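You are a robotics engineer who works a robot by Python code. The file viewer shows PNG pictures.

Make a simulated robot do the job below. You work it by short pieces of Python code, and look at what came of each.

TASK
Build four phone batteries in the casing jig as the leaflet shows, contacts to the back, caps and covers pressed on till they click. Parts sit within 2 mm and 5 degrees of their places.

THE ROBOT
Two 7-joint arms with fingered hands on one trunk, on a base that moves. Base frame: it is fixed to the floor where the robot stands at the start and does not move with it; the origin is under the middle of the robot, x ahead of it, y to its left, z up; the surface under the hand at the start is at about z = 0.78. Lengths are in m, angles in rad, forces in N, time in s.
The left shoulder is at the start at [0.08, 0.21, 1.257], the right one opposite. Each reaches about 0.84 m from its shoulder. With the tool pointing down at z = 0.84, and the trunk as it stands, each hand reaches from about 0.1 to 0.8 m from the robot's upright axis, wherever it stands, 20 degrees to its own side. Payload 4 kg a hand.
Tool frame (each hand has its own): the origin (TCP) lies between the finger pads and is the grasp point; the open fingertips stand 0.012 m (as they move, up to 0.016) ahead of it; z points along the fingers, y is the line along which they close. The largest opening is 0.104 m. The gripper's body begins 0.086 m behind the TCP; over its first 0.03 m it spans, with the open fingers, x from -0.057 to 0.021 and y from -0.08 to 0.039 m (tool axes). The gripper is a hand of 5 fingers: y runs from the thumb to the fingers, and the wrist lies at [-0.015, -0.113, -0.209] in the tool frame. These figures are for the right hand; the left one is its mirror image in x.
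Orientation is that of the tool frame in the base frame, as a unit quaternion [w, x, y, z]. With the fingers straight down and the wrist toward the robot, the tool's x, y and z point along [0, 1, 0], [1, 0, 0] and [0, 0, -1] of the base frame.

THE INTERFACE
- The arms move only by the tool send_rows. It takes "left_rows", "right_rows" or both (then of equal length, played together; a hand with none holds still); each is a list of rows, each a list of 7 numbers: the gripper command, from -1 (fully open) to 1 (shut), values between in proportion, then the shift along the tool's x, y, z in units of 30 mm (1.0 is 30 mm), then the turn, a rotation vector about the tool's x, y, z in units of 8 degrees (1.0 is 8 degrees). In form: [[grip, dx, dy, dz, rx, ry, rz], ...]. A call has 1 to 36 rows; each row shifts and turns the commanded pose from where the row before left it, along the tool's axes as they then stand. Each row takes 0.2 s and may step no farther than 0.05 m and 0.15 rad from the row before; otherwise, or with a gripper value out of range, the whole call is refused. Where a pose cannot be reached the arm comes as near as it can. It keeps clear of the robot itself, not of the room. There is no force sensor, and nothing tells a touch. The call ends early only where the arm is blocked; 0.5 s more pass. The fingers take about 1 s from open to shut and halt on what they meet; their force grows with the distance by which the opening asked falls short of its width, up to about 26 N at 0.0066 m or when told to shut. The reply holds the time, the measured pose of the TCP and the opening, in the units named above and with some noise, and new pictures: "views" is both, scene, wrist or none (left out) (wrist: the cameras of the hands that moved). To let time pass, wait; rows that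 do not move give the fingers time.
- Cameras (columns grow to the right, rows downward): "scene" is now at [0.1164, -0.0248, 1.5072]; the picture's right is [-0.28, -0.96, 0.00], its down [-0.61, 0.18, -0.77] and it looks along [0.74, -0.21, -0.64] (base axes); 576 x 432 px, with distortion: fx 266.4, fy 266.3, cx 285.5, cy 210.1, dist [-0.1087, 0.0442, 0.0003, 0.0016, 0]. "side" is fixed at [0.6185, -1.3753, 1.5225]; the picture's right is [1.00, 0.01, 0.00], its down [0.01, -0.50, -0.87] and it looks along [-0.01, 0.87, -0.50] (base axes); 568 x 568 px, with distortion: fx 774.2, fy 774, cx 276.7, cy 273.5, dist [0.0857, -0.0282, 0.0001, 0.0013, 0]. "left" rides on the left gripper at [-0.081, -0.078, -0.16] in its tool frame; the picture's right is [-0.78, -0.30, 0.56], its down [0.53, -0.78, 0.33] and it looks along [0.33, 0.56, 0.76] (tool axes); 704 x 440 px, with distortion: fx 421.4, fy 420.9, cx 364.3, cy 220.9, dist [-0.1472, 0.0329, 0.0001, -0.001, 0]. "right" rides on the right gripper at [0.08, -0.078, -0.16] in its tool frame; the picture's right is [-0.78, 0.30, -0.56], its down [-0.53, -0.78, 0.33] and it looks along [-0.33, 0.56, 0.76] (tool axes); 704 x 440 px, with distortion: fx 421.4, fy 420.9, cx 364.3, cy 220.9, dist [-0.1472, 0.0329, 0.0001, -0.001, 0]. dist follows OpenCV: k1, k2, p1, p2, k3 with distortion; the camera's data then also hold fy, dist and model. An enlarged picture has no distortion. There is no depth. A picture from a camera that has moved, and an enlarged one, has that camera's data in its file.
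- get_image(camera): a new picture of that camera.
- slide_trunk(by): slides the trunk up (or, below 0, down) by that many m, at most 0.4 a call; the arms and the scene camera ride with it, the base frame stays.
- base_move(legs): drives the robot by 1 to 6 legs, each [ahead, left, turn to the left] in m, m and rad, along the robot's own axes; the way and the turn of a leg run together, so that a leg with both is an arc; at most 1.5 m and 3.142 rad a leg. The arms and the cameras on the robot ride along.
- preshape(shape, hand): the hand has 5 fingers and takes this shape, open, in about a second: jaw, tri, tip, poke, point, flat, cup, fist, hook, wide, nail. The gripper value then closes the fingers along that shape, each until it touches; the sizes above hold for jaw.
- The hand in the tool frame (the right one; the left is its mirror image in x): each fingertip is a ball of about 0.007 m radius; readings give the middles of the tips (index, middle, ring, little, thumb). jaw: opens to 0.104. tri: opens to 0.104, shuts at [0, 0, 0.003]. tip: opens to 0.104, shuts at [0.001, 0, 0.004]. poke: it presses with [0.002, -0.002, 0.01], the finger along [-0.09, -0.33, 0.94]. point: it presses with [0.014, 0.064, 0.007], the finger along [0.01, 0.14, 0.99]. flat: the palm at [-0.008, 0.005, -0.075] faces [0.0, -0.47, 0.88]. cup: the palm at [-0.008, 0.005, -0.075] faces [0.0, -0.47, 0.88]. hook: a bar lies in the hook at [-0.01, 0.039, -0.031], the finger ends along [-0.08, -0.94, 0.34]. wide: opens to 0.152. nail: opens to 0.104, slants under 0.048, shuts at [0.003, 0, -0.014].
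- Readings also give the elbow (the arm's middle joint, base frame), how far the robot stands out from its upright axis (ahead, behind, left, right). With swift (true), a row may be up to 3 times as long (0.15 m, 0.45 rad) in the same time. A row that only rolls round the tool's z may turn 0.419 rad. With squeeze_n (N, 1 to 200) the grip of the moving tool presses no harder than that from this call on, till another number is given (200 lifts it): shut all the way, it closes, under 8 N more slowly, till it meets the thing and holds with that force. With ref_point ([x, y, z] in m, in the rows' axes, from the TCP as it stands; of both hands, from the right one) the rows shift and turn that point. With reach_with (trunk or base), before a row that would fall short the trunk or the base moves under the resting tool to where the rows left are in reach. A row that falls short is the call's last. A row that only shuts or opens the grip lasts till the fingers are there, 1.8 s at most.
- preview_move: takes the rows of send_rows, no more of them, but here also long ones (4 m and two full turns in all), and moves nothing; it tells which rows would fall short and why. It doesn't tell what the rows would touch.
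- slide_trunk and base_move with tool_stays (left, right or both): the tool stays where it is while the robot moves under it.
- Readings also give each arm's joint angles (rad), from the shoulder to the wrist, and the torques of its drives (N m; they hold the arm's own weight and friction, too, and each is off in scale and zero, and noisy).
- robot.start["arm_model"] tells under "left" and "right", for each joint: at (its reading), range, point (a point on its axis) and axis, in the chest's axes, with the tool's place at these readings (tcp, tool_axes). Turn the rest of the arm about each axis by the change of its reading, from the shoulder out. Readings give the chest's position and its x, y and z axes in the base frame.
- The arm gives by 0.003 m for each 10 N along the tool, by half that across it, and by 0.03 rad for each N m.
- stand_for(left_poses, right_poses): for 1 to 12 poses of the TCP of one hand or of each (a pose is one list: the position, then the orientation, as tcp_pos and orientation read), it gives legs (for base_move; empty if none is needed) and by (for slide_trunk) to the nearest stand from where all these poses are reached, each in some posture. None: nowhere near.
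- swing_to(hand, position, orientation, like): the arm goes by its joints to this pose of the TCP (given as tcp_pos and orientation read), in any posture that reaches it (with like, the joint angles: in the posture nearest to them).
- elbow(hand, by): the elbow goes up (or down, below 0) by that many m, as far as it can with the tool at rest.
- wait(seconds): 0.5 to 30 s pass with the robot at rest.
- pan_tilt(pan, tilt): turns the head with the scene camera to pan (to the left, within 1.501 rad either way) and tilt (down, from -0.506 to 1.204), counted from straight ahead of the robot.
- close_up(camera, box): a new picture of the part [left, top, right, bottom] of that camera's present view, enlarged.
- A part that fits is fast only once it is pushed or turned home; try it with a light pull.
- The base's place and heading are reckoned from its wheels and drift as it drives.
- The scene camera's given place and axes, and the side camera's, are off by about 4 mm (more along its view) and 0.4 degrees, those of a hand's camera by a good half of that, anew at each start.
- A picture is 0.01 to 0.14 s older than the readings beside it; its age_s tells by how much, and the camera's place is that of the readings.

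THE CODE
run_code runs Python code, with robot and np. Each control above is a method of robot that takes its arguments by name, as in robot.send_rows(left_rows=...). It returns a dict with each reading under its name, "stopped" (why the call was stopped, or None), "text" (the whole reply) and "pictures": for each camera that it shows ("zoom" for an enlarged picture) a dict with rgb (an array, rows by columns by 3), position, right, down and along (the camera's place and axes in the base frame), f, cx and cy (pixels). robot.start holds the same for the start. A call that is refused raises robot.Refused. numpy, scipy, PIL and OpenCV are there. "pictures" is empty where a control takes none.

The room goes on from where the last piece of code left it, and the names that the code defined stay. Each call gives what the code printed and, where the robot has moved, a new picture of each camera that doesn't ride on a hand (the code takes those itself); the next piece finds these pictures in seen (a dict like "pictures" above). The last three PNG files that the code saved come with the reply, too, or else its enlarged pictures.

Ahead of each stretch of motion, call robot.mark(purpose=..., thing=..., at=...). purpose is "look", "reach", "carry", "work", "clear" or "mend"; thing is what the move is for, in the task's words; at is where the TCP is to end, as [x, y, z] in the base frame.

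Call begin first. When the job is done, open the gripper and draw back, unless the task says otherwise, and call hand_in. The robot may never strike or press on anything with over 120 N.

Request:
begin()

```text
The code runs in /workdir/runs/start0.
time: 0.0
left_tcp_pos: [0.5955, 0.0553, 1.0956]
left_orientation: [0.0, 0.708, 0.707, 0.0]
left_gripper_width: 0.1039
left_shape: jaw
left_fingertips: [[-0.0056, 0.0575, 0.0036], [0.011, 0.0593, 0.0045], [0.0275, 0.06, -0.0003], [0.0436, 0.0565, -0.0187], [0.0004, -0.0594, 0.0013]]
left_joint angles: [-0.274, 0.976, -0.091, 1.435, -0.136, -1.792, 0.278]
left_joint torques: [-0.63, 14.75, 0.08, 5.05, -0.29, 0.76, 0.12]
left_elbow: [0.3069, 0.1486, 1.0711]
right_tcp_pos: [0.3608, -0.2783, 1.0076]
right_orientation: [0.0, 0.708, 0.707, 0.0]
right_gripper_width: 0.1036
right_shape: jaw
right_fingertips: [[0.0069, 0.0578, 0.0024], [-0.011, 0.0592, 0.0042], [-0.0284, 0.0591, 0.0005], [-0.0431, 0.0572, -0.0192], [0.0004, -0.0593, 0.002]]
right_joint angles: [0.148, 0.19, 0.333, 2.372, 0.246, -1.958, -0.33]
right_joint torques: [0.13, 4.61, 0.11, 3.39, 0.28, 0.84, 0.05]
right_elbow: [0.12, -0.2084, 0.961]
trunk travel left (down, up): [-0.632, 0.208]
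robot x, y, heading: [0.003, 0.0026, 0.002]
stands out: [0.672, 0.27, 0.289, 0.34]
chest position: [0.0026, -0.0008, 1.2565]
chest axes: [[1.0, 0.0, -0.0024], [0.0, 1.0, 0.0005], [0.0024, -0.0005, 1.0]]
head pan, tilt: [-0.283, 0.691]
at 0 s; pictures: scene, side
```

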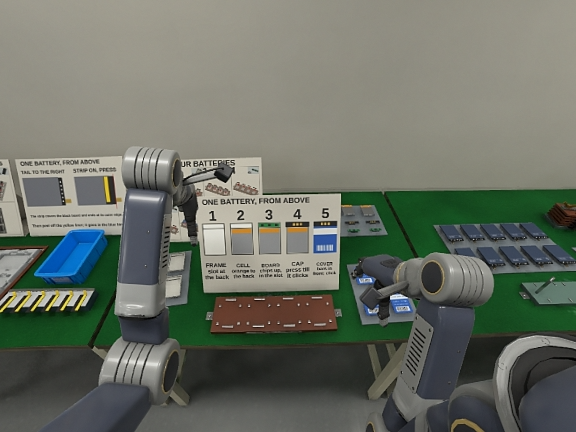

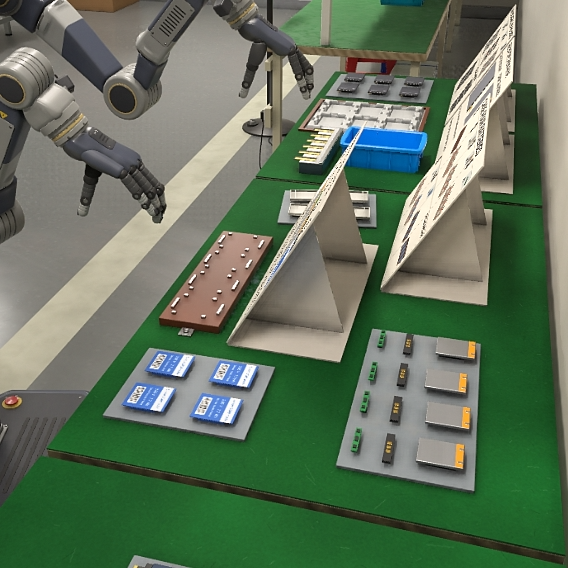

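```python
from PIL import Image
import json
def save(p,name):
    Image.fromarray(p['rgb']).save(name)
r=robot.close_up(camera='scene',box=[190,185,350,305]); print(r['text']); save(r['pictures']['zoom'],'a.png')
r=robot.close_up(camera='scene',box=[165,145,275,225]); save(r['pictures']['zoom'],'b.png')
r=robot.close_up(camera='scene',box=[200,270,350,360]); save(r['pictures']['zoom'],'c.png')
print(robot.start.keys())
print(robot.start['arm_model'])
```

```text
3.52 times; it has an f, cx and cy of its own
dict_keys(['stopped', 'text', 'time', 'left_tcp_pos', 'left_orientation', 'left_gripper_width', 'left_shape', 'left_fingertips', 'left_joint angles', 'left_joint torques', 'left_elbow', 'right_tcp_pos', 'right_orientation', 'right_gripper_width', 'right_shape', 'right_fingertips', 'right_joint angles', 'right_joint torques', 'right_elbow', 'trunk travel left (down, up)', 'robot x, y, heading', 'stands out', 'chest position', 'chest axes', 'head pan, tilt', 'pictures', 'arm_model'])
{'left': {'at': [-0.27332, 0.97564, -0.09146, 1.43431, -0.13544, -1.79228, 0.27716], 'range': [[-1.8675, 1.8675], [-1.15192, 2.16421], [-2.56563, 2.56563], [0.03491, 2.56563], [-2.86234, 2.86234], [-2.00713, 2.00713], [-3.00197, 3.00197]], 'point': [[0.0768, 0.2107, 0.0702], [0.077, 0.2107, 0.0002], [0.1489, 0.1905, -0.0501], [0.3064, 0.1483, -0.1839], [0.351, 0.1265, -0.0994], [0.4764, 0.0721, 0.0521], [0.5187, 0.0721, -0.0037]], 'axis': [[-0.0024, 0.0005, 1.0], [-0.27, -0.9629, -0.0001], [-0.7987, 0.2239, 0.5586], [-0.318, -0.9451, -0.0759], [-0.6149, 0.2665, -0.7422], [-0.2177, -0.962, -0.165], [-0.6044, 0.0001, 0.7966]], 'slides': [False, False, False, False, False, False, False], 'tcp': [0.5906, 0.0571, -0.1568], 'tool_axes': [[-0.0004, 1.0, -0.0004], [1.0, 0.0004, 0.0033], [0.0033, -0.0004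, -1.0]]}, 'right': {'at': [0.14765, 0.19076, 0.33353, 2.37173, 0.24627, -1.95861, -0.33039], 'range': [[-1.8675, 1.8675], [-1.15192, 2.16421], [-2.56563, 2.56563], [0.03491, 2.56563], [-2.86234, 2.86234], [-2.00713, 2.00713], [-3.00197, 3.00197]], 'point': [[0.0768, -0.2093, 0.0704], [0.077, -0.2093, 0.0004], [0.0941, -0.2119, -0.0879], [0.1166, -0.2086, -0.2977], [0.1464, -0.2304, -0.2068], [0.242, -0.2916, -0.0373], [0.2843, -0.2916, -0.0931]], 'axis': [[0.0024, -0.0005, -1.0], [-0.1472, -0.9891, 0.0002], [0.1898, -0.0284, -0.9814], [-0.4568, -0.8874, -0.0626], [0.4686, -0.2999, 0.831], [-0.2587, -0.946, -0.1955], [0.6047, -0.0008, -0.7964]], 'slides': [False, False, False, False, False, False, False], 'tcp': [0.3562, -0.2768, -0.2461], 'tool_axes': [[0.0003, 1.0, -0.0007], [1.0, -0.0003, 0.0036], [0.0036, -0.0008, -1.0]]}}
at 0 s; pictures: a.png, b.png, c.png
```

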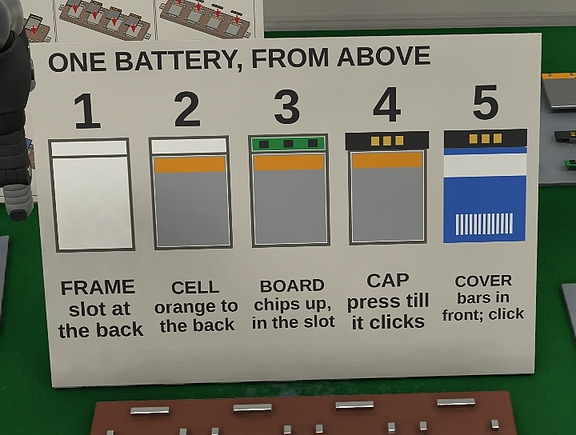

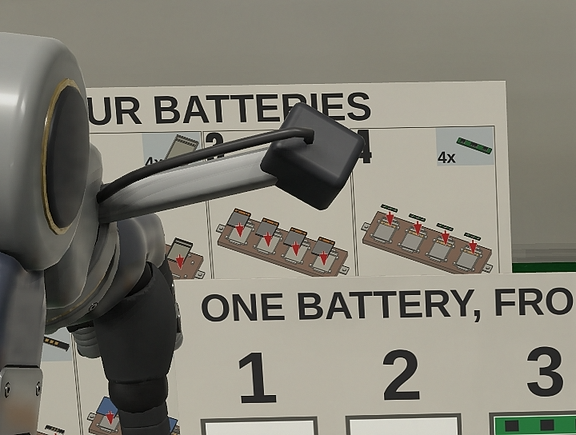

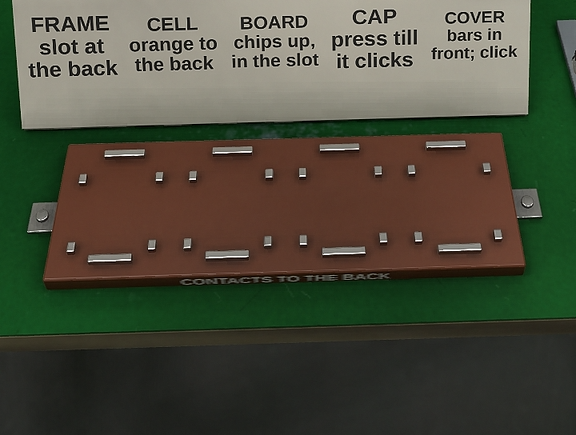

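```python
r=robot.close_up(camera='side',box=[325,320,495,500]); save(r['pictures']['zoom'],'a.png'); print(r['pictures']['zoom'].keys())
r=robot.close_up(camera='side',box=[90,330,290,460]); save(r['pictures']['zoom'],'b.png')
r=robot.close_up(camera='side',box=[265,165,385,245]); save(r['pictures']['zoom'],'c.png')
print({k:v for k,v in r['pictures']['zoom'].items() if k!='rgb'})
print({k:v for k,v in robot.start['pictures']['side'].items() if k!='rgb'})
print({k:v for k,v in robot.start['pictures']['scene'].items() if k!='rgb'})
```

```text
dict_keys(['position', 'right', 'down', 'along', 'f', 'cx', 'cy', 'age_s', 'rgb'])
{'position': array([ 0.6185, -1.3753,  1.5225]), 'right': array([0.9999, 0.0112, 0.    ]), 'down': array([ 0.0056, -0.4962, -0.8682]), 'along': array([-0.0097,  0.8681, -0.4963]), 'f': 3671.4, 'cx': 55.3, 'cy': 608.3, 'age_s': 0.092}
{'position': array([ 0.6185, -1.3753,  1.5225]), 'right': array([0.9999, 0.0112, 0.    ]), 'down': array([ 0.0056, -0.4962, -0.8682]), 'along': array([-0.0097,  0.8681, -0.4963]), 'f': 774.2, 'cx': 276.7, 'cy': 273.5, 'fy': 774.0, 'dist': array([ 0.0857, -0.0282,  0.0001,  0.0013,  0.    ]), 'model': 'radial', 'age_s': 0.092}
{'position': array([ 0.1164, -0.0248,  1.5072]), 'right': array([-2.786e-01, -9.604e-01,  1.000e-04]), 'down': array([-0.6146,  0.1782, -0.7684]), 'along': array([ 0.738 , -0.2142, -0.6399]), 'f': 266.4, 'cx': 285.5, 'cy': 210.1, 'fy': 266.3, 'dist': array([-0.1087,  0.0442,  0.0003,  0.0016,  0.    ]), 'model': 'radial', 'age_s': 0.102}
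at 0 s; pictures: a.png, b.png, c.png
```

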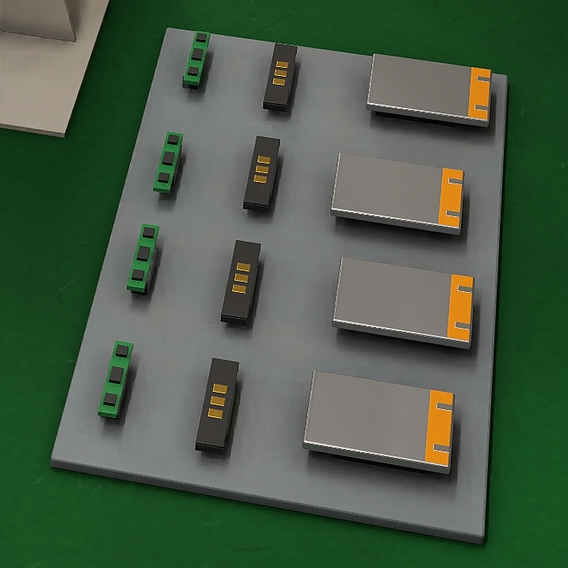

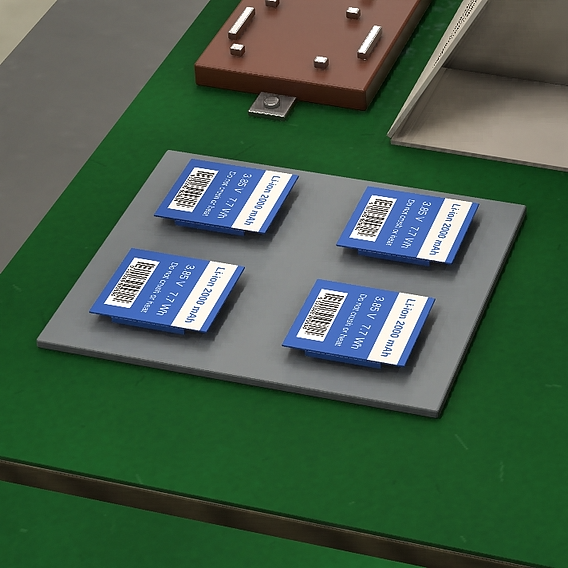

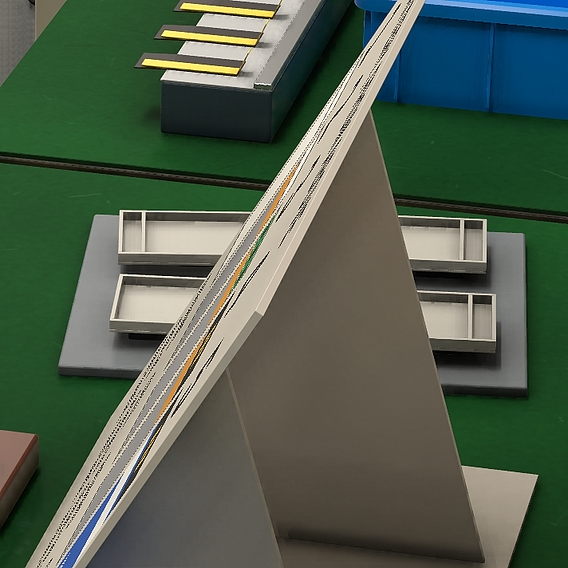

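```python
r=robot.close_up(camera='scene',box=[140,235,220,315]); save(r['pictures']['zoom'],'a.png')
r=robot.close_up(camera='scene',box=[325,190,405,250]); save(r['pictures']['zoom'],'b.png')
r=robot.close_up(camera='side',box=[150,220,290,345]); save(r['pictures']['zoom'],'c.png')
```

```text
at 0 s; pictures: a.png, b.png, c.png
```

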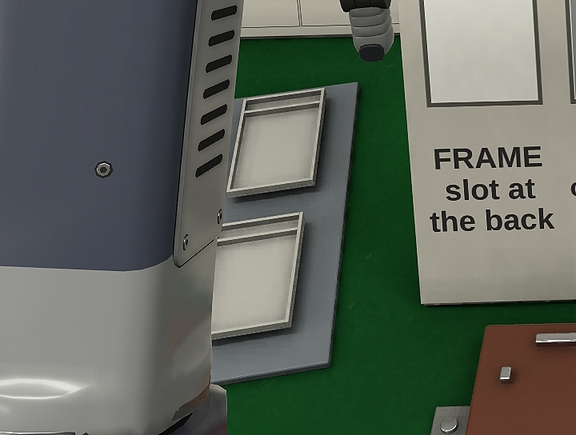

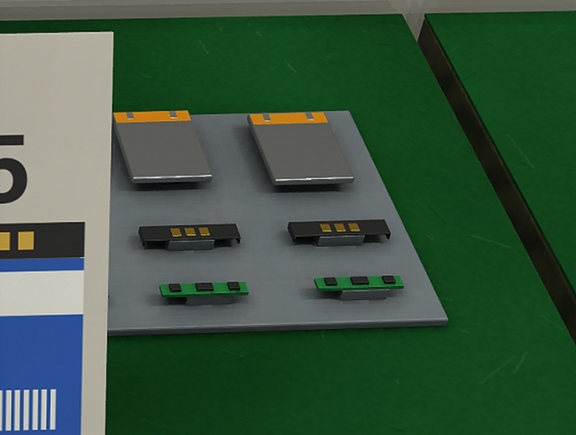

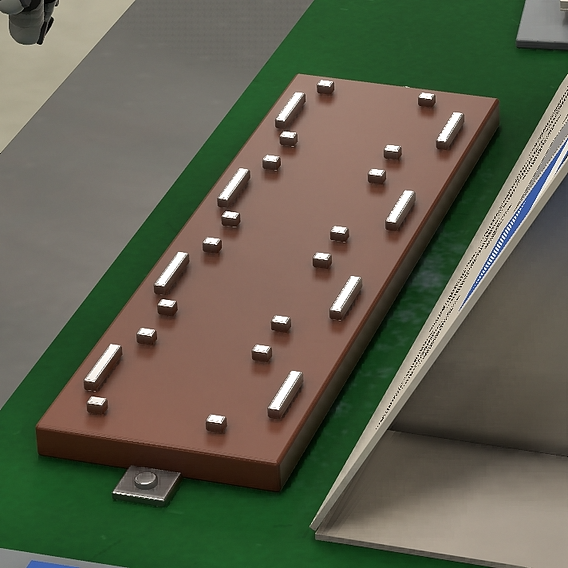

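```python
r=robot.get_image(camera='left'); save(r['pictures']['left'],'a.png'); print({k:v for k,v in r['pictures']['left'].items() if k!='rgb'})
r=robot.get_image(camera='right'); save(r['pictures']['right'],'b.png'); print({k:v for k,v in r['pictures']['right'].items() if k!='rgb'})
r=robot.close_up(camera='side',box=[370,0,568,320]); save(r['pictures']['zoom'],'c.png')
```

```text
{'position': array([ 0.5186, -0.0245,  1.2568]), 'right': array([-0.2974, -0.7763, -0.5557]), 'down': array([-0.7771,  0.535 , -0.3315]), 'along': array([ 0.5547,  0.3332, -0.7624]), 'f': 421.4, 'cx': 364.3, 'cy': 220.9, 'fy': 420.9, 'dist': array([-1.472e-01,  3.290e-02,  1.000e-04, -1.000e-03,  0.000e+00]), 'model': 'radial', 'age_s': 0.102}
{'position': array([ 0.2833, -0.1977,  1.1682]), 'right': array([ 0.2978, -0.7767,  0.555 ]), 'down': array([-0.7778, -0.5346, -0.3307]), 'along': array([ 0.5536, -0.3331, -0.7633]), 'f': 421.4, 'cx': 364.3, 'cy': 220.9, 'fy': 420.9, 'dist': array([-1.472e-01,  3.290e-02,  1.000e-04, -1.000e-03,  0.000e+00]), 'model': 'radial', 'age_s': 0.111}
at 0 s; pictures: a.png, b.png, c.png
```

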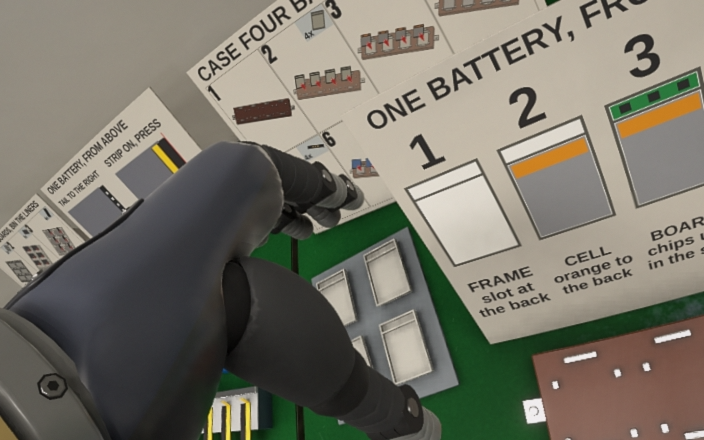

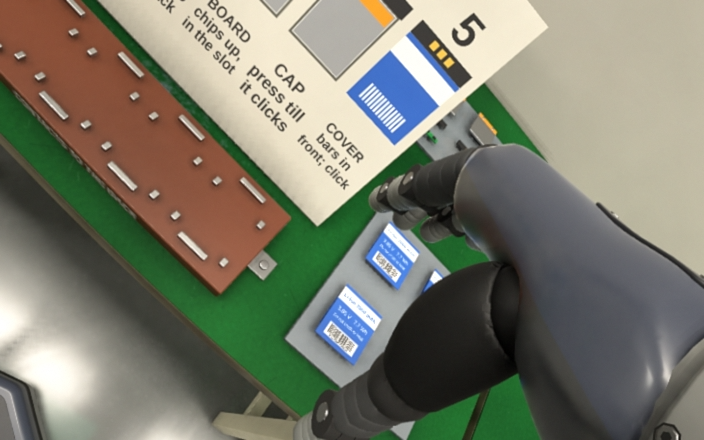

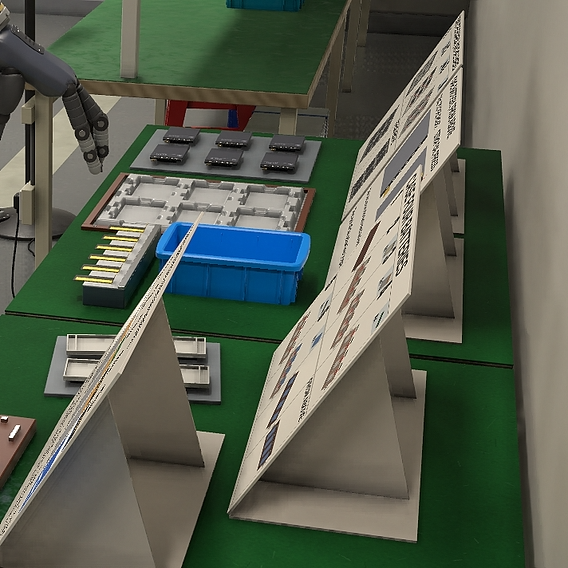

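```python
r=robot.close_up(camera='left',box=[180,0,480,200]); save(r['pictures']['zoom'],'a.png')
r=robot.close_up(camera='left',box=[290,220,490,400]); save(r['pictures']['zoom'],'b.png')
r=robot.close_up(camera='left',box=[260,110,420,230]); save(r['pictures']['zoom'],'c.png')
```

```text
at 0 s; pictures: a.png, b.png, c.png
```

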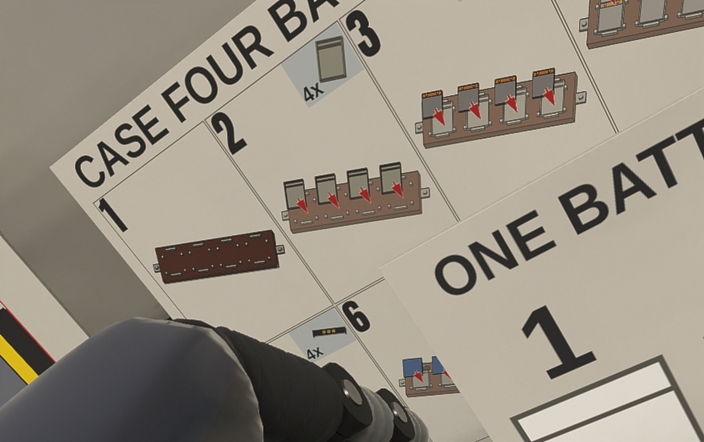

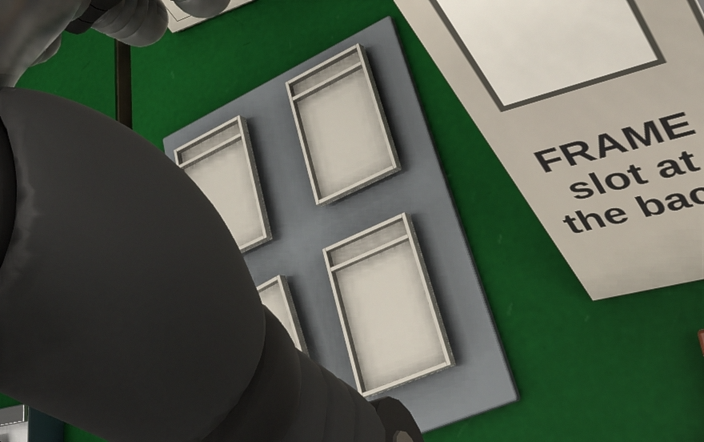

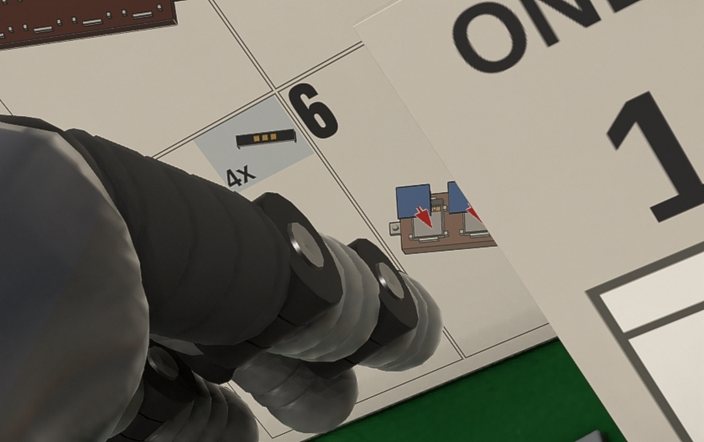

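```python
import cv2, pickle, os
from scipy.spatial.transform import Rotation as Rot
from scipy.optimize import least_squares
np.set_printoptions(precision=4,suppress=True,linewidth=160)
def camR(p):
    R=np.stack([p['right'],p['down'],p['along']],1).astype(float)
    U,_,Vt=np.linalg.svd(R); return U@Vt
def ray(p,u,v):
    if 'dist' in p and p['dist'] is not None:
        K=np.array([[p['f'],0,p['cx']],[0,p.get('fy',p['f']),p['cy']],[0,0,1]])
        xy=cv2.undistortPoints(np.array([[[u,v]]],float),K,np.array(p['dist']))[0,0]
    else: xy=np.array([(u-p['cx'])/p['f'],(v-p['cy'])/p['f']])
    d=camR(p)@np.array([xy[0],xy[1],1]); return np.array(p['position'],float),d/np.linalg.norm(d)
def onz(p,u,v,z):
    o,d=ray(p,u,v); return o+d*(z-o[2])/d[2]
def proj(p,X):
    X=np.atleast_2d(X); c=(X-p['position'])@camR(p)
    x=c[:,0]/c[:,2]; y=c[:,1]/c[:,2]
    if 'dist' in p and p['dist'] is not None:
        k1,k2,p1,p2,k3=p['dist']; r2=x*x+y*y; s=1+k1*r2+k2*r2*r2+k3*r2**3
        x,y=x*s+2*p1*x*y+p2*(r2+2*x*x), y*s+p1*(r2+2*y*y)+2*p2*x*y
    return np.stack([p['f']*x+p['cx'],p.get('fy',p['f'])*y+p['cy']],1)
def tri(obs):
    A=np.zeros((3,3));b=np.zeros(3); rs=[ray(*o) for o in obs]
    for o,d in rs:
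        M=np.eye(3)-np.outer(d,d);A+=M;b+=M@o
    X=np.linalg.solve(A,b); return X,[np.linalg.norm(np.cross(X-o,d)) for o,d in rs]
def zoom(cam,box):
    return robot.close_up(camera=cam,box=[int(b) for b in box])['pictures']['zoom']
Z={}
Z['sc_jig']=zoom('scene',[200,270,350,360]); Z['sd_jig']=zoom('side',[150,220,290,345])
Z['l_jig']=zoom('left',[504,290,704,440]); Z['r_jig']=zoom('right',[0,0,330,310])
save(Z['l_jig'],'a.png'); save(Z['r_jig'],'b.png')
sc,sd=Z['sc_jig'],Z['sd_jig']
for n,a,b in [('FL',(44,281),(299,74)),('FR',(524,267),(37,428)),('BR',(501,132),(278,463)),('BL',(68,144),(498,98))]:
    print(n,tri([(sc,*a),(sd,*b)]))
```

```text
FL (array([0.4921, 0.0808, 0.7935]), [np.float64(0.0012062396597779937), np.float64(0.001206239659777934)])
FR (array([ 0.4046, -0.2571,  0.7942]), [np.float64(0.0009983406706364152), np.float64(0.0009983406706365672)])
BR (array([ 0.5099, -0.2856,  0.7967]), [np.float64(0.0018439626784575744), np.float64(0.0018439626784575837)])
BL (array([0.5968, 0.0542, 0.7951]), [np.float64(0.0030009245798626625), np.float64(0.003000924579862593)])
at 0 s; pictures: a.png, b.png
```

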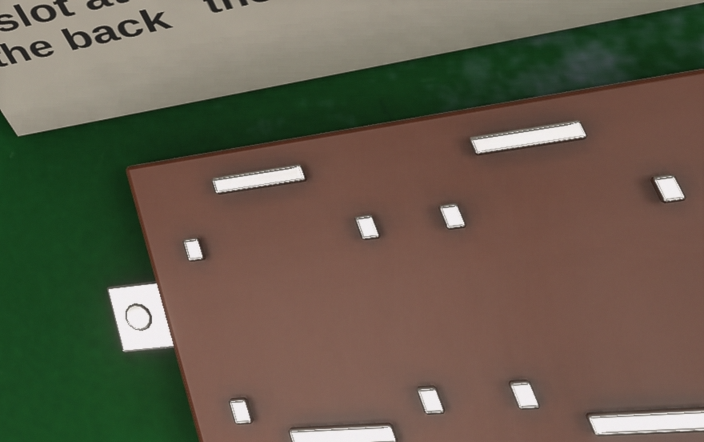

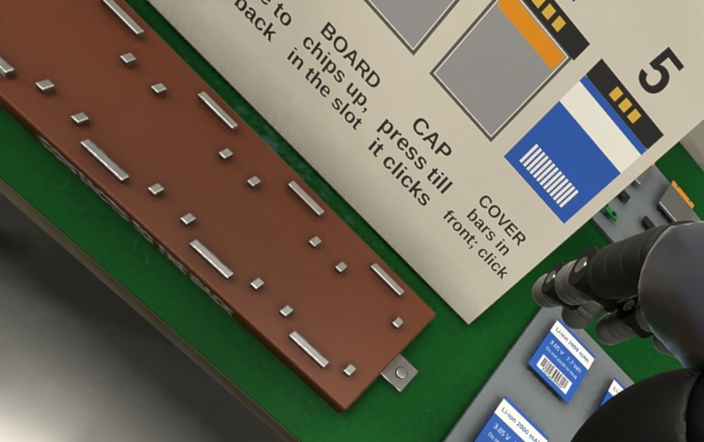

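```python
from PIL import ImageDraw
TH=np.radians(-14.4); O=np.array([0.5008,-0.102,0.])
def Rz(a): return np.array([[np.cos(a),-np.sin(a),0],[np.sin(a),np.cos(a),0],[0,0,1]])
def W2B(w): return np.asarray(w,float)@Rz(TH).T+O
def B2W(b): return (np.asarray(b,float)-O)@Rz(TH)
SIZE={'scene':(576,432),'side':(568,568),'left':(704,440),'right':(704,440)}
def zoom_at(cam,pts,margin=4,full=None):
    if full is None: full=robot.get_image(camera=cam)['pictures'][cam]
    uv=proj(full,pts); W,H=SIZE[cam]
    lo=uv.min(0)-margin; hi=uv.max(0)+margin; c=(lo+hi)/2
    w=max(hi[0]-lo[0],(hi[1]-lo[1])*W/H,W/6); h=w*H/W
    w=min(w,W);h=min(h,H)
    l=np.clip(c[0]-w/2,0,W-w); t=np.clip(c[1]-h/2,0,H-h)
    return zoom(cam,[l,t,l+w,t+h])
def ortho(p,u0,u1,v0,v1,z,res=0.0002):
    # picture: up = back (+u), left = +v
    us=np.arange(u1,u0,-res); vs=np.arange(v1,v0,-res)
    V,U=np.meshgrid(vs,us); P=W2B(np.stack([U.ravel(),V.ravel(),np.full(U.size,z)],1))
    uv=proj(p,P).astype(np.float32)
    return cv2.remap(p['rgb'],uv[:,0].reshape(U.shape),uv[:,1].reshape(U.shape),cv2.INTER_CUBIC)
def grid(img,u0,u1,v0,v1,res=0.0002,step=0.01):
    im=Image.fromarray(img).convert('RGB'); d=ImageDraw.Draw(im,'RGBA')
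    for u in np.arange(np.ceil(u0/step)*step,u1,step):
        y=(u1-u)/res; d.line([(0,y),(im.width,y)],fill=(255,255,0,60)); d.text((1,y-10),'%d'%round(u*1000),fill=(255,255,0,255))
    for v in np.arange(np.ceil(v0/step)*step,v1,step):
        x=(v1-v)/res; d.line([(x,0),(x,im.height)],fill=(255,255,0,60)); d.text((x+1,1),'%d'%round(v*1000),fill=(255,255,0,255))
    return im
def box3(u0,u1,v0,v1,z): return W2B([[u,v,z] for u in(u0,u1) for v in (v0,v1)])
def mosaic(cam,u0,u1,v0,v1,z,res=0.0002,tile=0.09,keep=None):
    full=robot.get_image(camera=cam)['pictures'][cam]
    H=len(np.arange(u1,u0,-res)); Wd=len(np.arange(v1,v0,-res)); out=np.zeros((H,Wd,3),np.uint8)
    nu=int(np.ceil((u1-u0)/tile-1e-6)); nv=int(np.ceil((v1-v0)/tile-1e-6))
    for i in range(nu):
        for j in range(nv):
            r0,r1=H*i//nu,H*(i+1)//nu; c0,c1=Wd*j//nv,Wd*(j+1)//nv
            a1,a0=u1-r0*res,u1-r1*res; b1,b0=v1-c0*res,v1-c1*res
            p=zoom_at(cam,box3(a0,a1,b0,b1,z),full=full)
            if keep is not None: keep.append(p)
            o=ortho(p,a0-res*2,a1,b0-res*2,b1,z,res); out[r0:r1,c0:c1]=o[:r1-r0,:c1-c0]
    return out
K0={}
reg=(-0.06,0.06,-0.18,0.18)
ims=[]
for cam in ['scene','side','left','right']:
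    K0[cam]=[]
    m=mosaic(cam,*reg,0.799,res=0.0003,tile=0.12,keep=K0[cam]); ims.append(np.array(grid(m,*reg,res=0.0003)))
Image.fromarray(np.vstack(ims[:2])).save('a.png');Image.fromarray(np.vstack(ims[2:])).save('b.png')
```

```text
at 0 s; pictures: a.png, b.png
```

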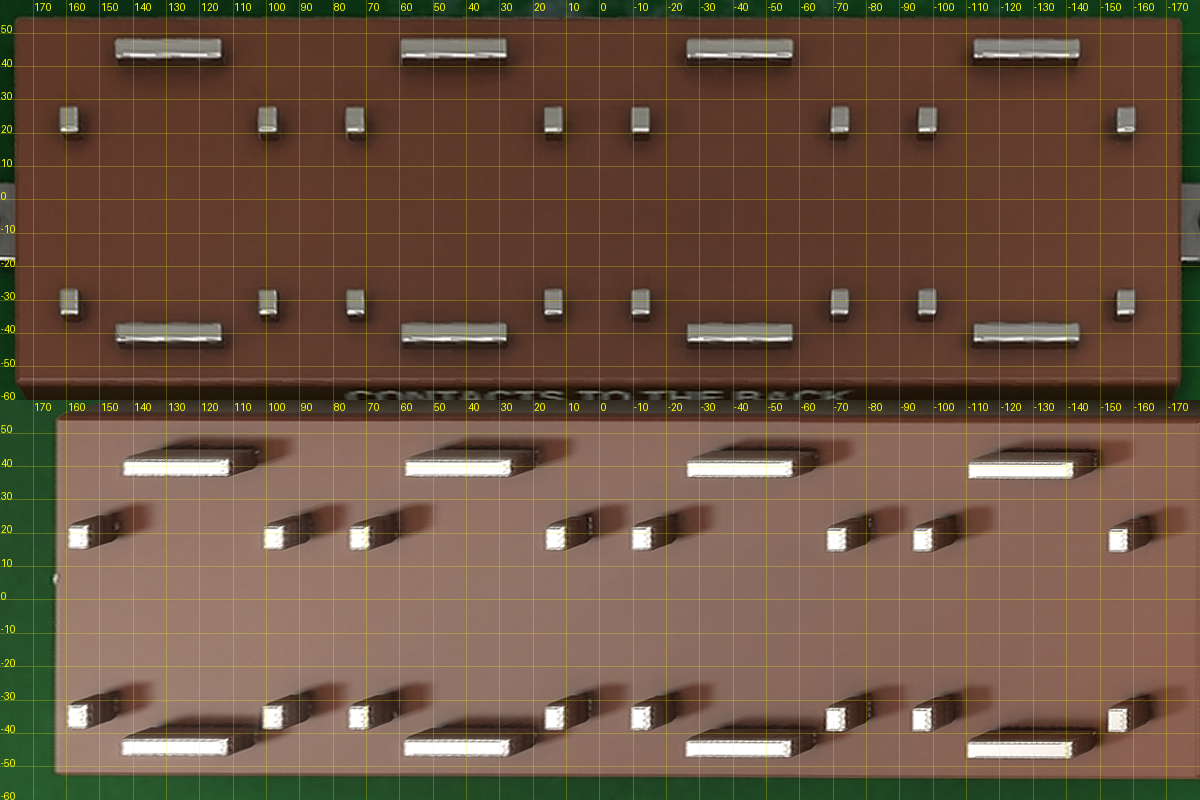

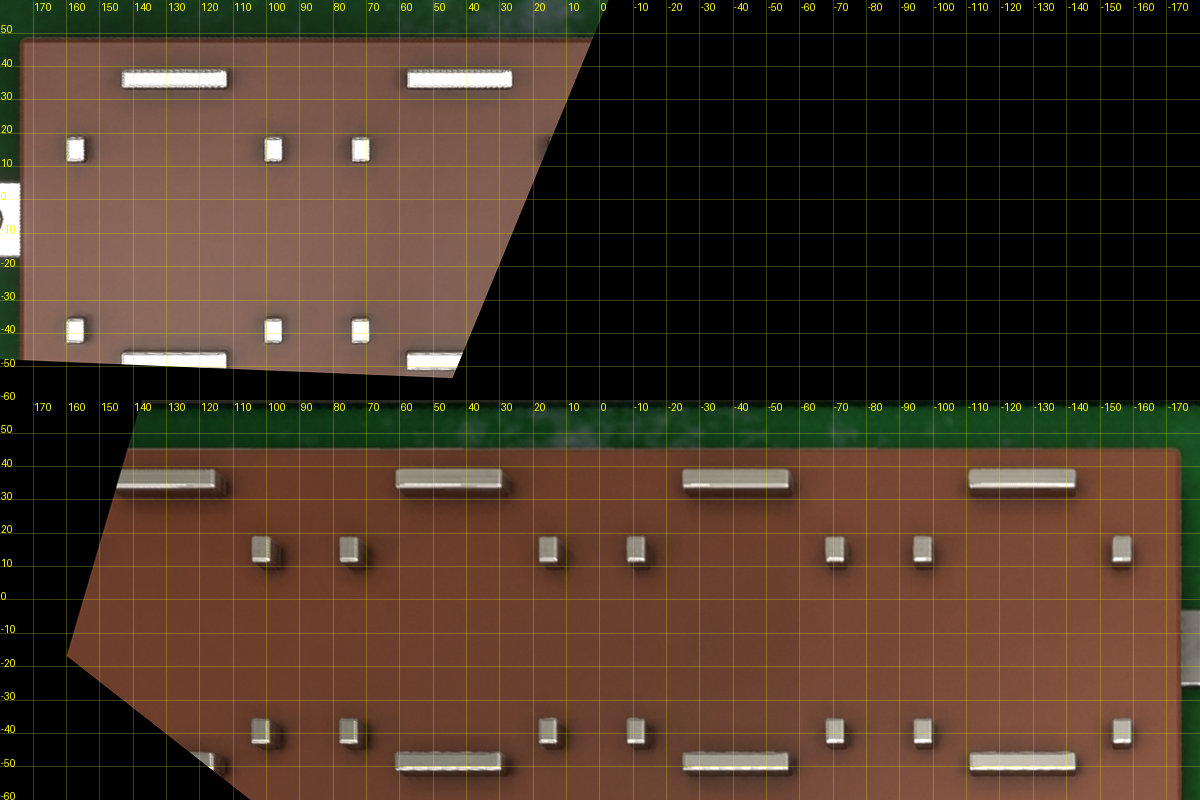

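```python
print(B2W(onz(robot.start['pictures']['left'],388,275,0.8)),B2W(onz(robot.start['pictures']['left'],405,345,0.8)))
print(B2W(onz(robot.start['pictures']['side'],170,363,0.79)),B2W(onz(robot.start['pictures']['side'],218,408,0.79)))
print(B2W(onz(robot.start['pictures']['side'],382,340,0.79)),B2W(onz(robot.start['pictures']['side'],440,452,0.79)))
reg=(0.02,0.24,0.20,0.40)
ims=[]
for cam in ['left','scene','side']:
    m=mosaic(cam,*reg,0.803,res=0.0004,tile=0.12,keep=K0[cam]); ims.append(np.array(grid(m,*reg,res=0.0004,step=0.02)))
Image.fromarray(np.hstack(ims)).save('a.png')
reg=(-0.08,0.12,-0.44,-0.22)
ims=[]
for cam in ['right','scene','side']:
    m=mosaic(cam,*reg,0.797,res=0.0004,tile=0.12,keep=K0[cam]); ims.append(np.array(grid(m,*reg,res=0.0004,step=0.02)))
Image.fromarray(np.hstack(ims)).save('b.png')
reg=(0.22,0.44,-0.44,-0.10)
ims=[]
for cam in ['scene','side']:
    m=mosaic(cam,*reg,0.797,res=0.0004,tile=0.12,keep=K0[cam]); ims.append(np.array(grid(m,*reg,res=0.0004,step=0.02)))
Image.fromarray(np.hstack(ims)).save('c.png')
```

```text
[0.1808 0.3285 0.8   ] [0.0878 0.3173 0.8   ]
[ 0.0091 -0.286   0.79  ] [ 0.118  -0.3707  0.79  ]
[ 0.3238 -0.1353  0.79  ] [ 0.437  -0.3784  0.79  ]
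at 0 s; pictures: a.png, b.png, c.png
```

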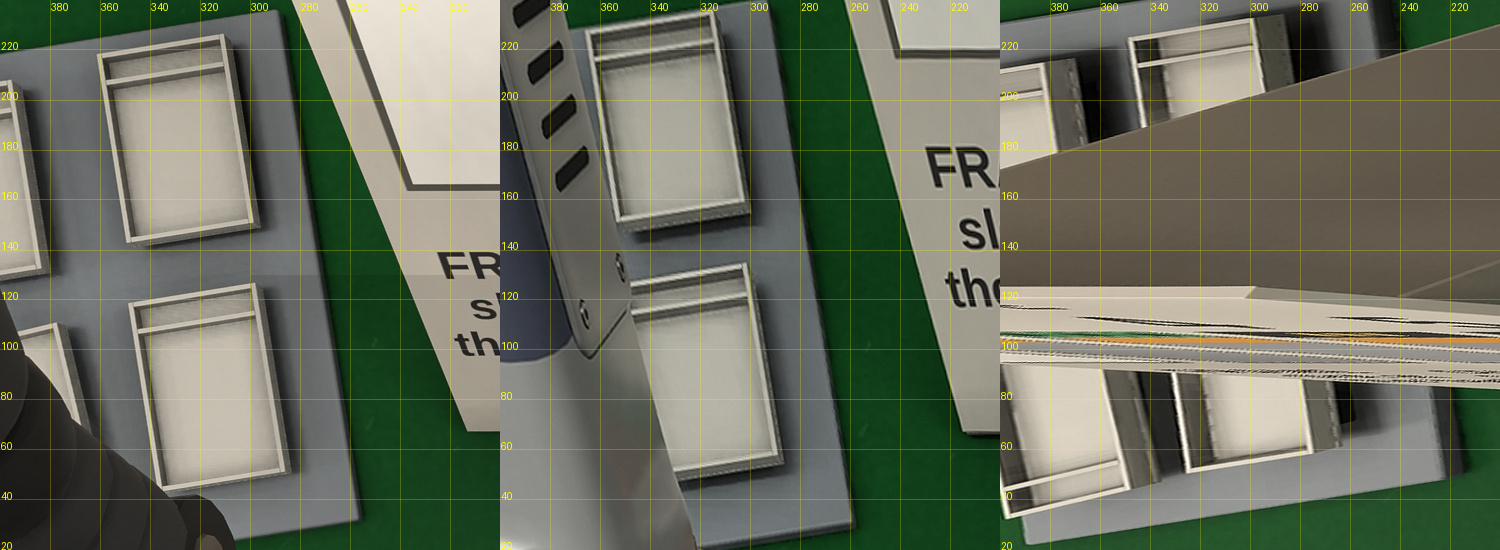

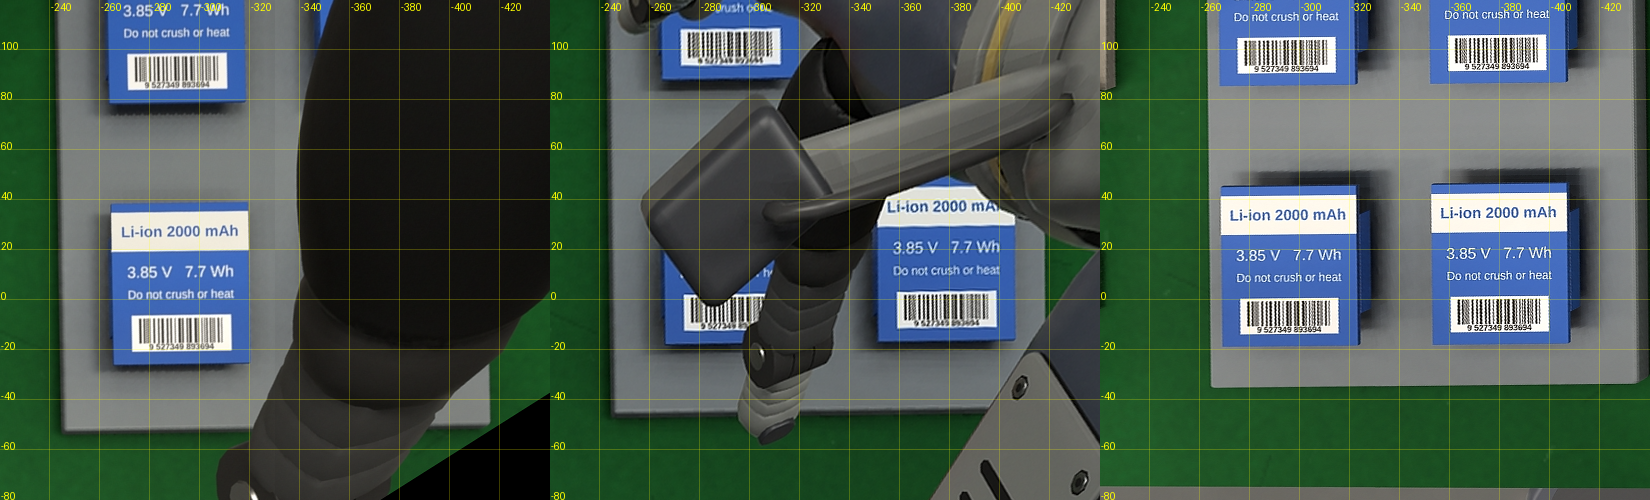

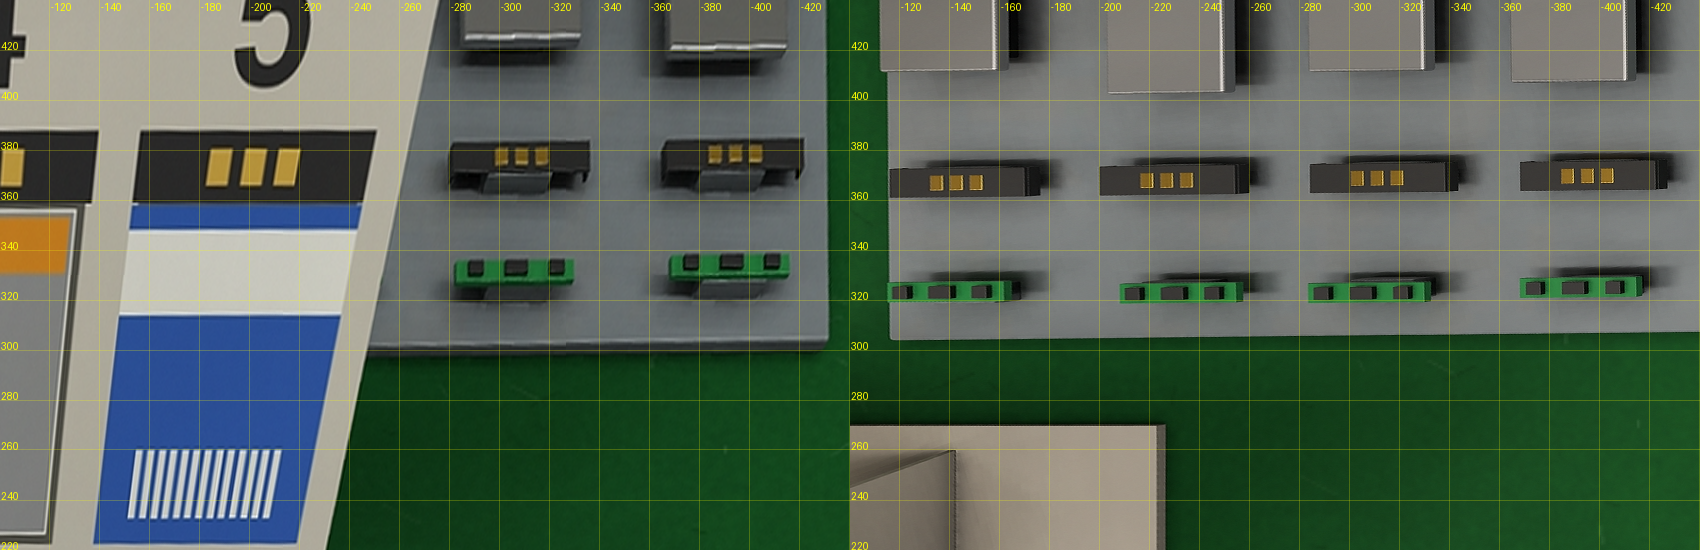

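```python
def up(p,s=2): return cv2.resize(p['rgb'],None,fx=s,fy=s,interpolation=cv2.INTER_CUBIC)
pa=zoom_at('side',box3(0.32,0.38,-0.43,-0.29,0.797)); Image.fromarray(up(pa)).save('a.png')
pb=zoom_at('side',box3(-0.02,0.05,-0.41,-0.35,0.797)); Image.fromarray(up(pb)).save('b.png')
pc=zoom_at('scene',box3(0.32,0.42,-0.43,-0.29,0.797)); Image.fromarray(up(pc)).save('c.png')
```

```text
at 0 s; pictures: a.png, b.png, c.png
```

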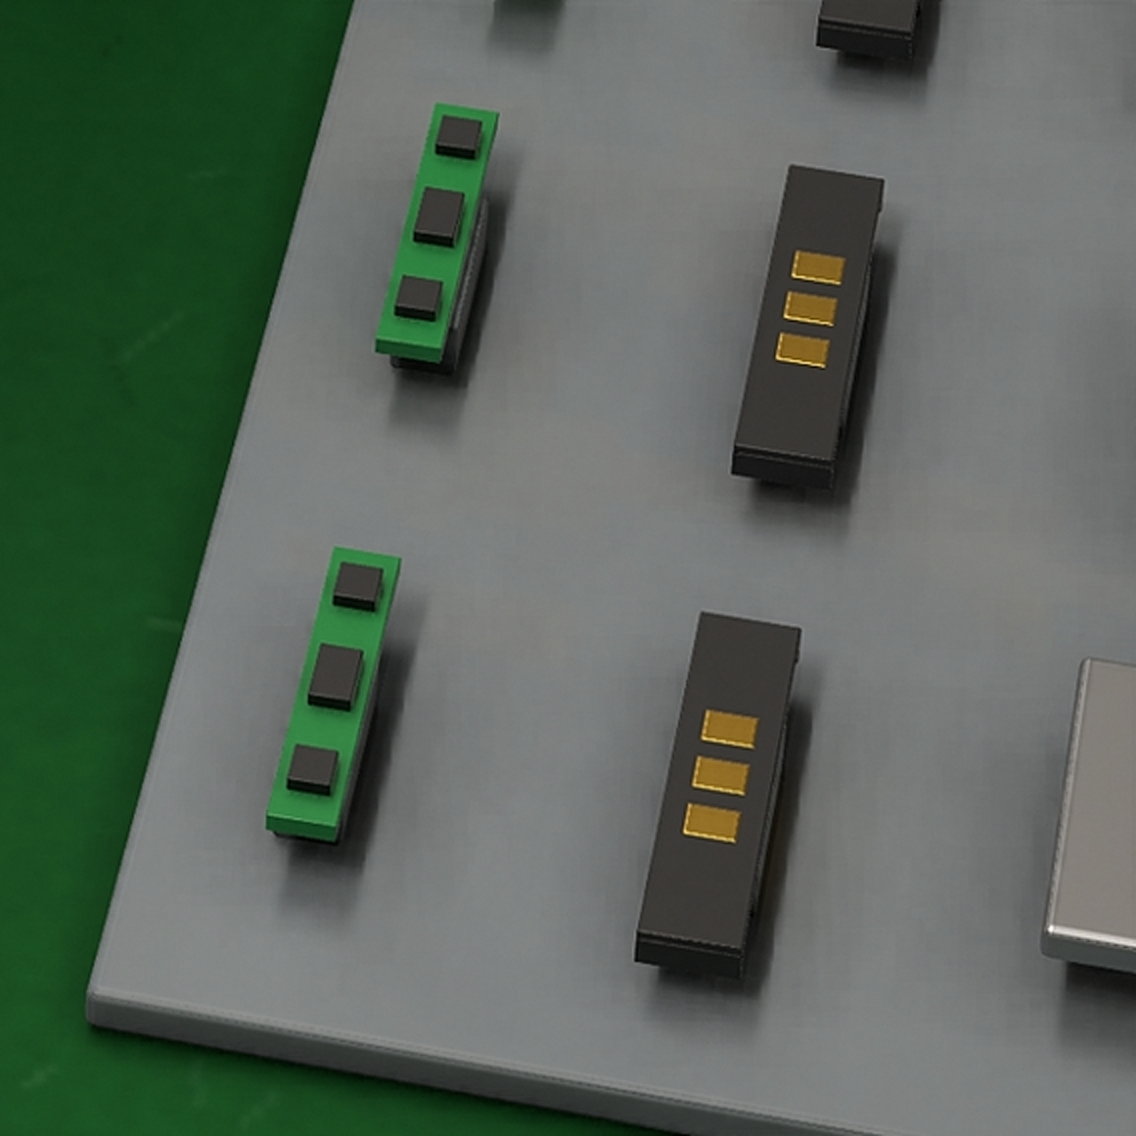

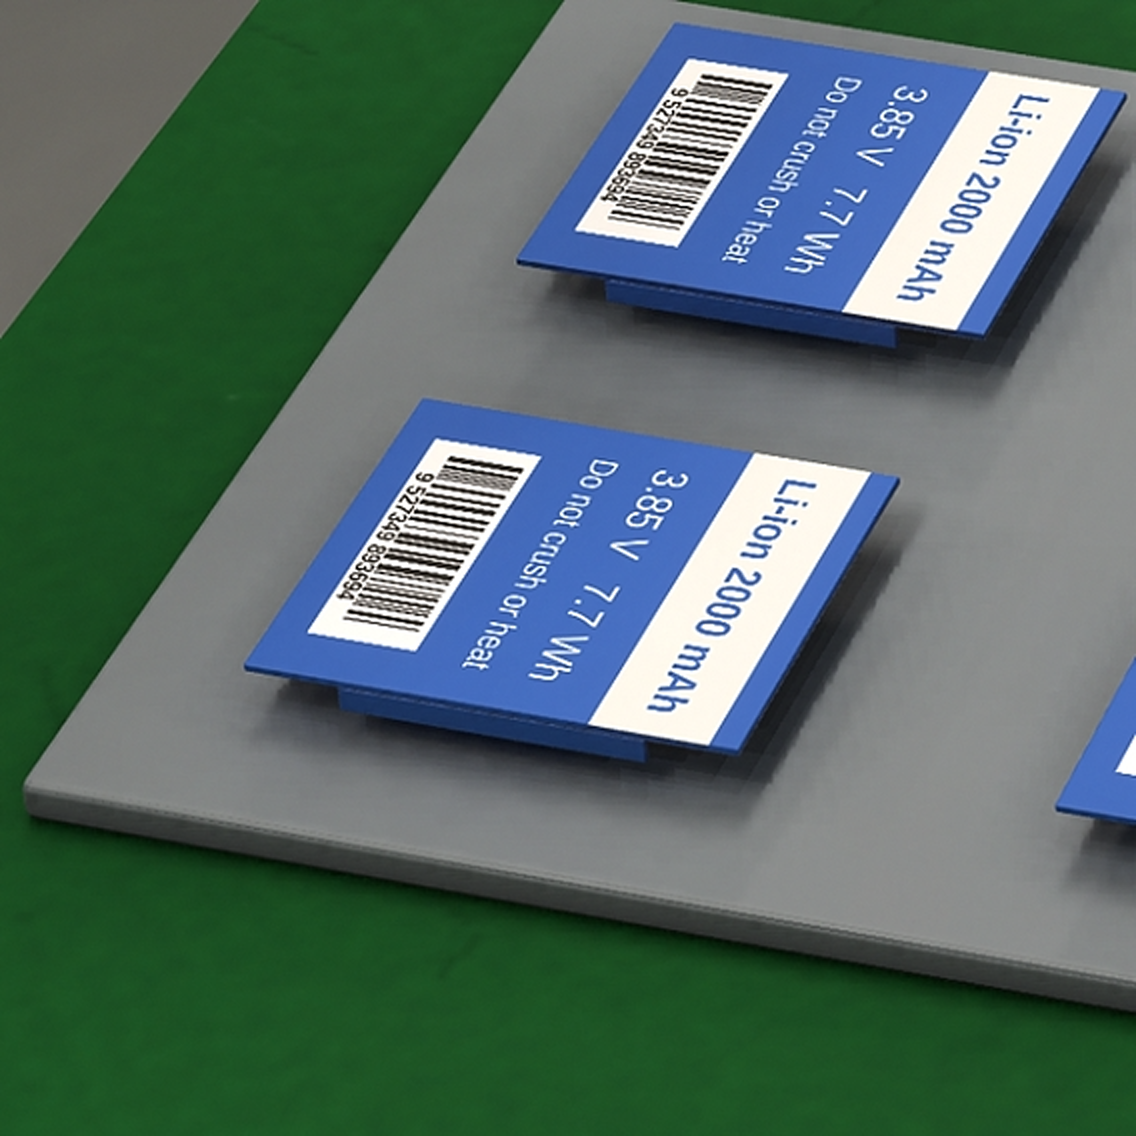

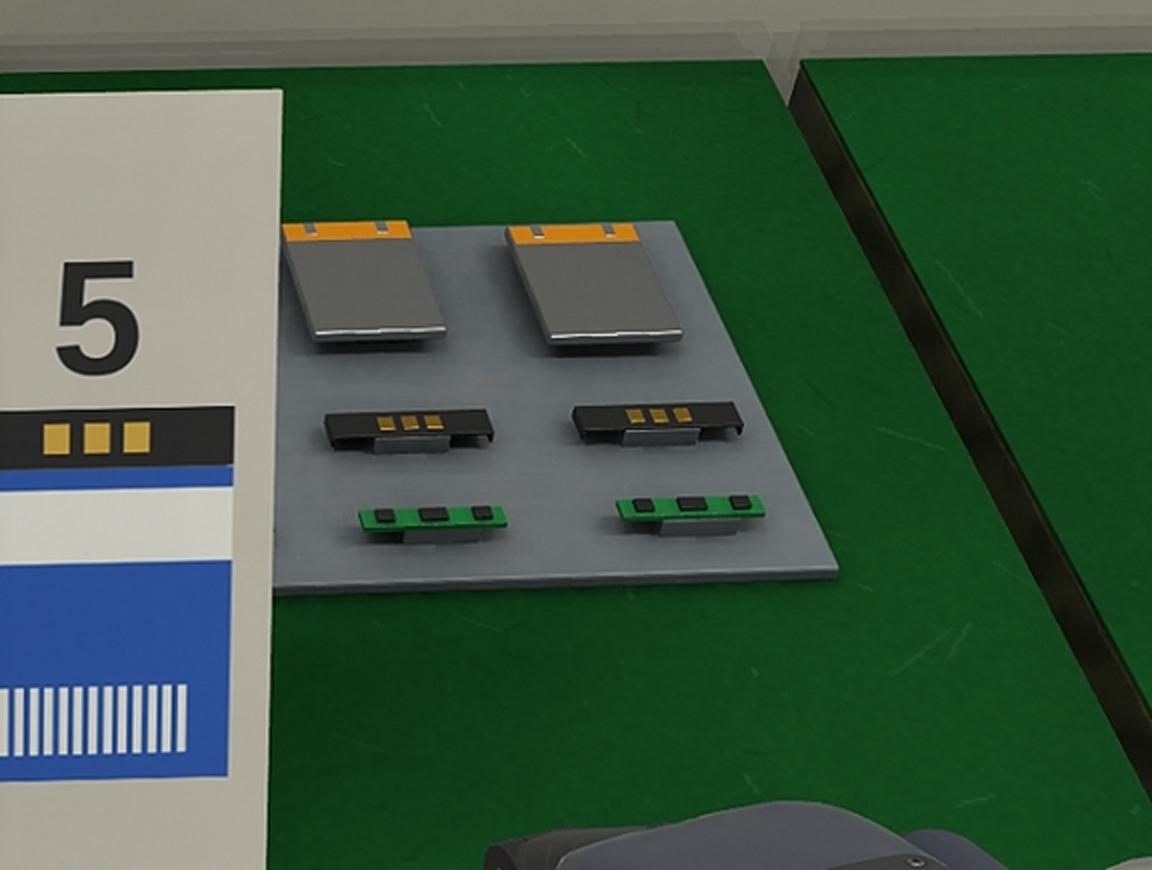

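```python
for i in range(3):
    r=robot.get_image(camera='left'); p=r['pictures']['left']; print(p['position'],p['along'],[k for k in r.keys()])
print(r['text'])
fs=robot.get_image(camera='scene')['pictures']['scene']; fd=robot.get_image(camera='side')['pictures']['side']
Image.fromarray(up(fs)).save('a.png'); Image.fromarray(up(fd)).save('b.png')
```

```text
[ 0.5186 -0.0245  1.2568] [ 0.5547  0.3332 -0.7624] ['stopped', 'text', 'taken', 'pictures']
[ 0.5186 -0.0245  1.2568] [ 0.5547  0.3332 -0.7624] ['stopped', 'text', 'taken', 'pictures']
[ 0.5186 -0.0245  1.2568] [ 0.5547  0.3332 -0.7624] ['stopped', 'text', 'taken', 'pictures']
taken
at 0 s; pictures: a.png, b.png
```

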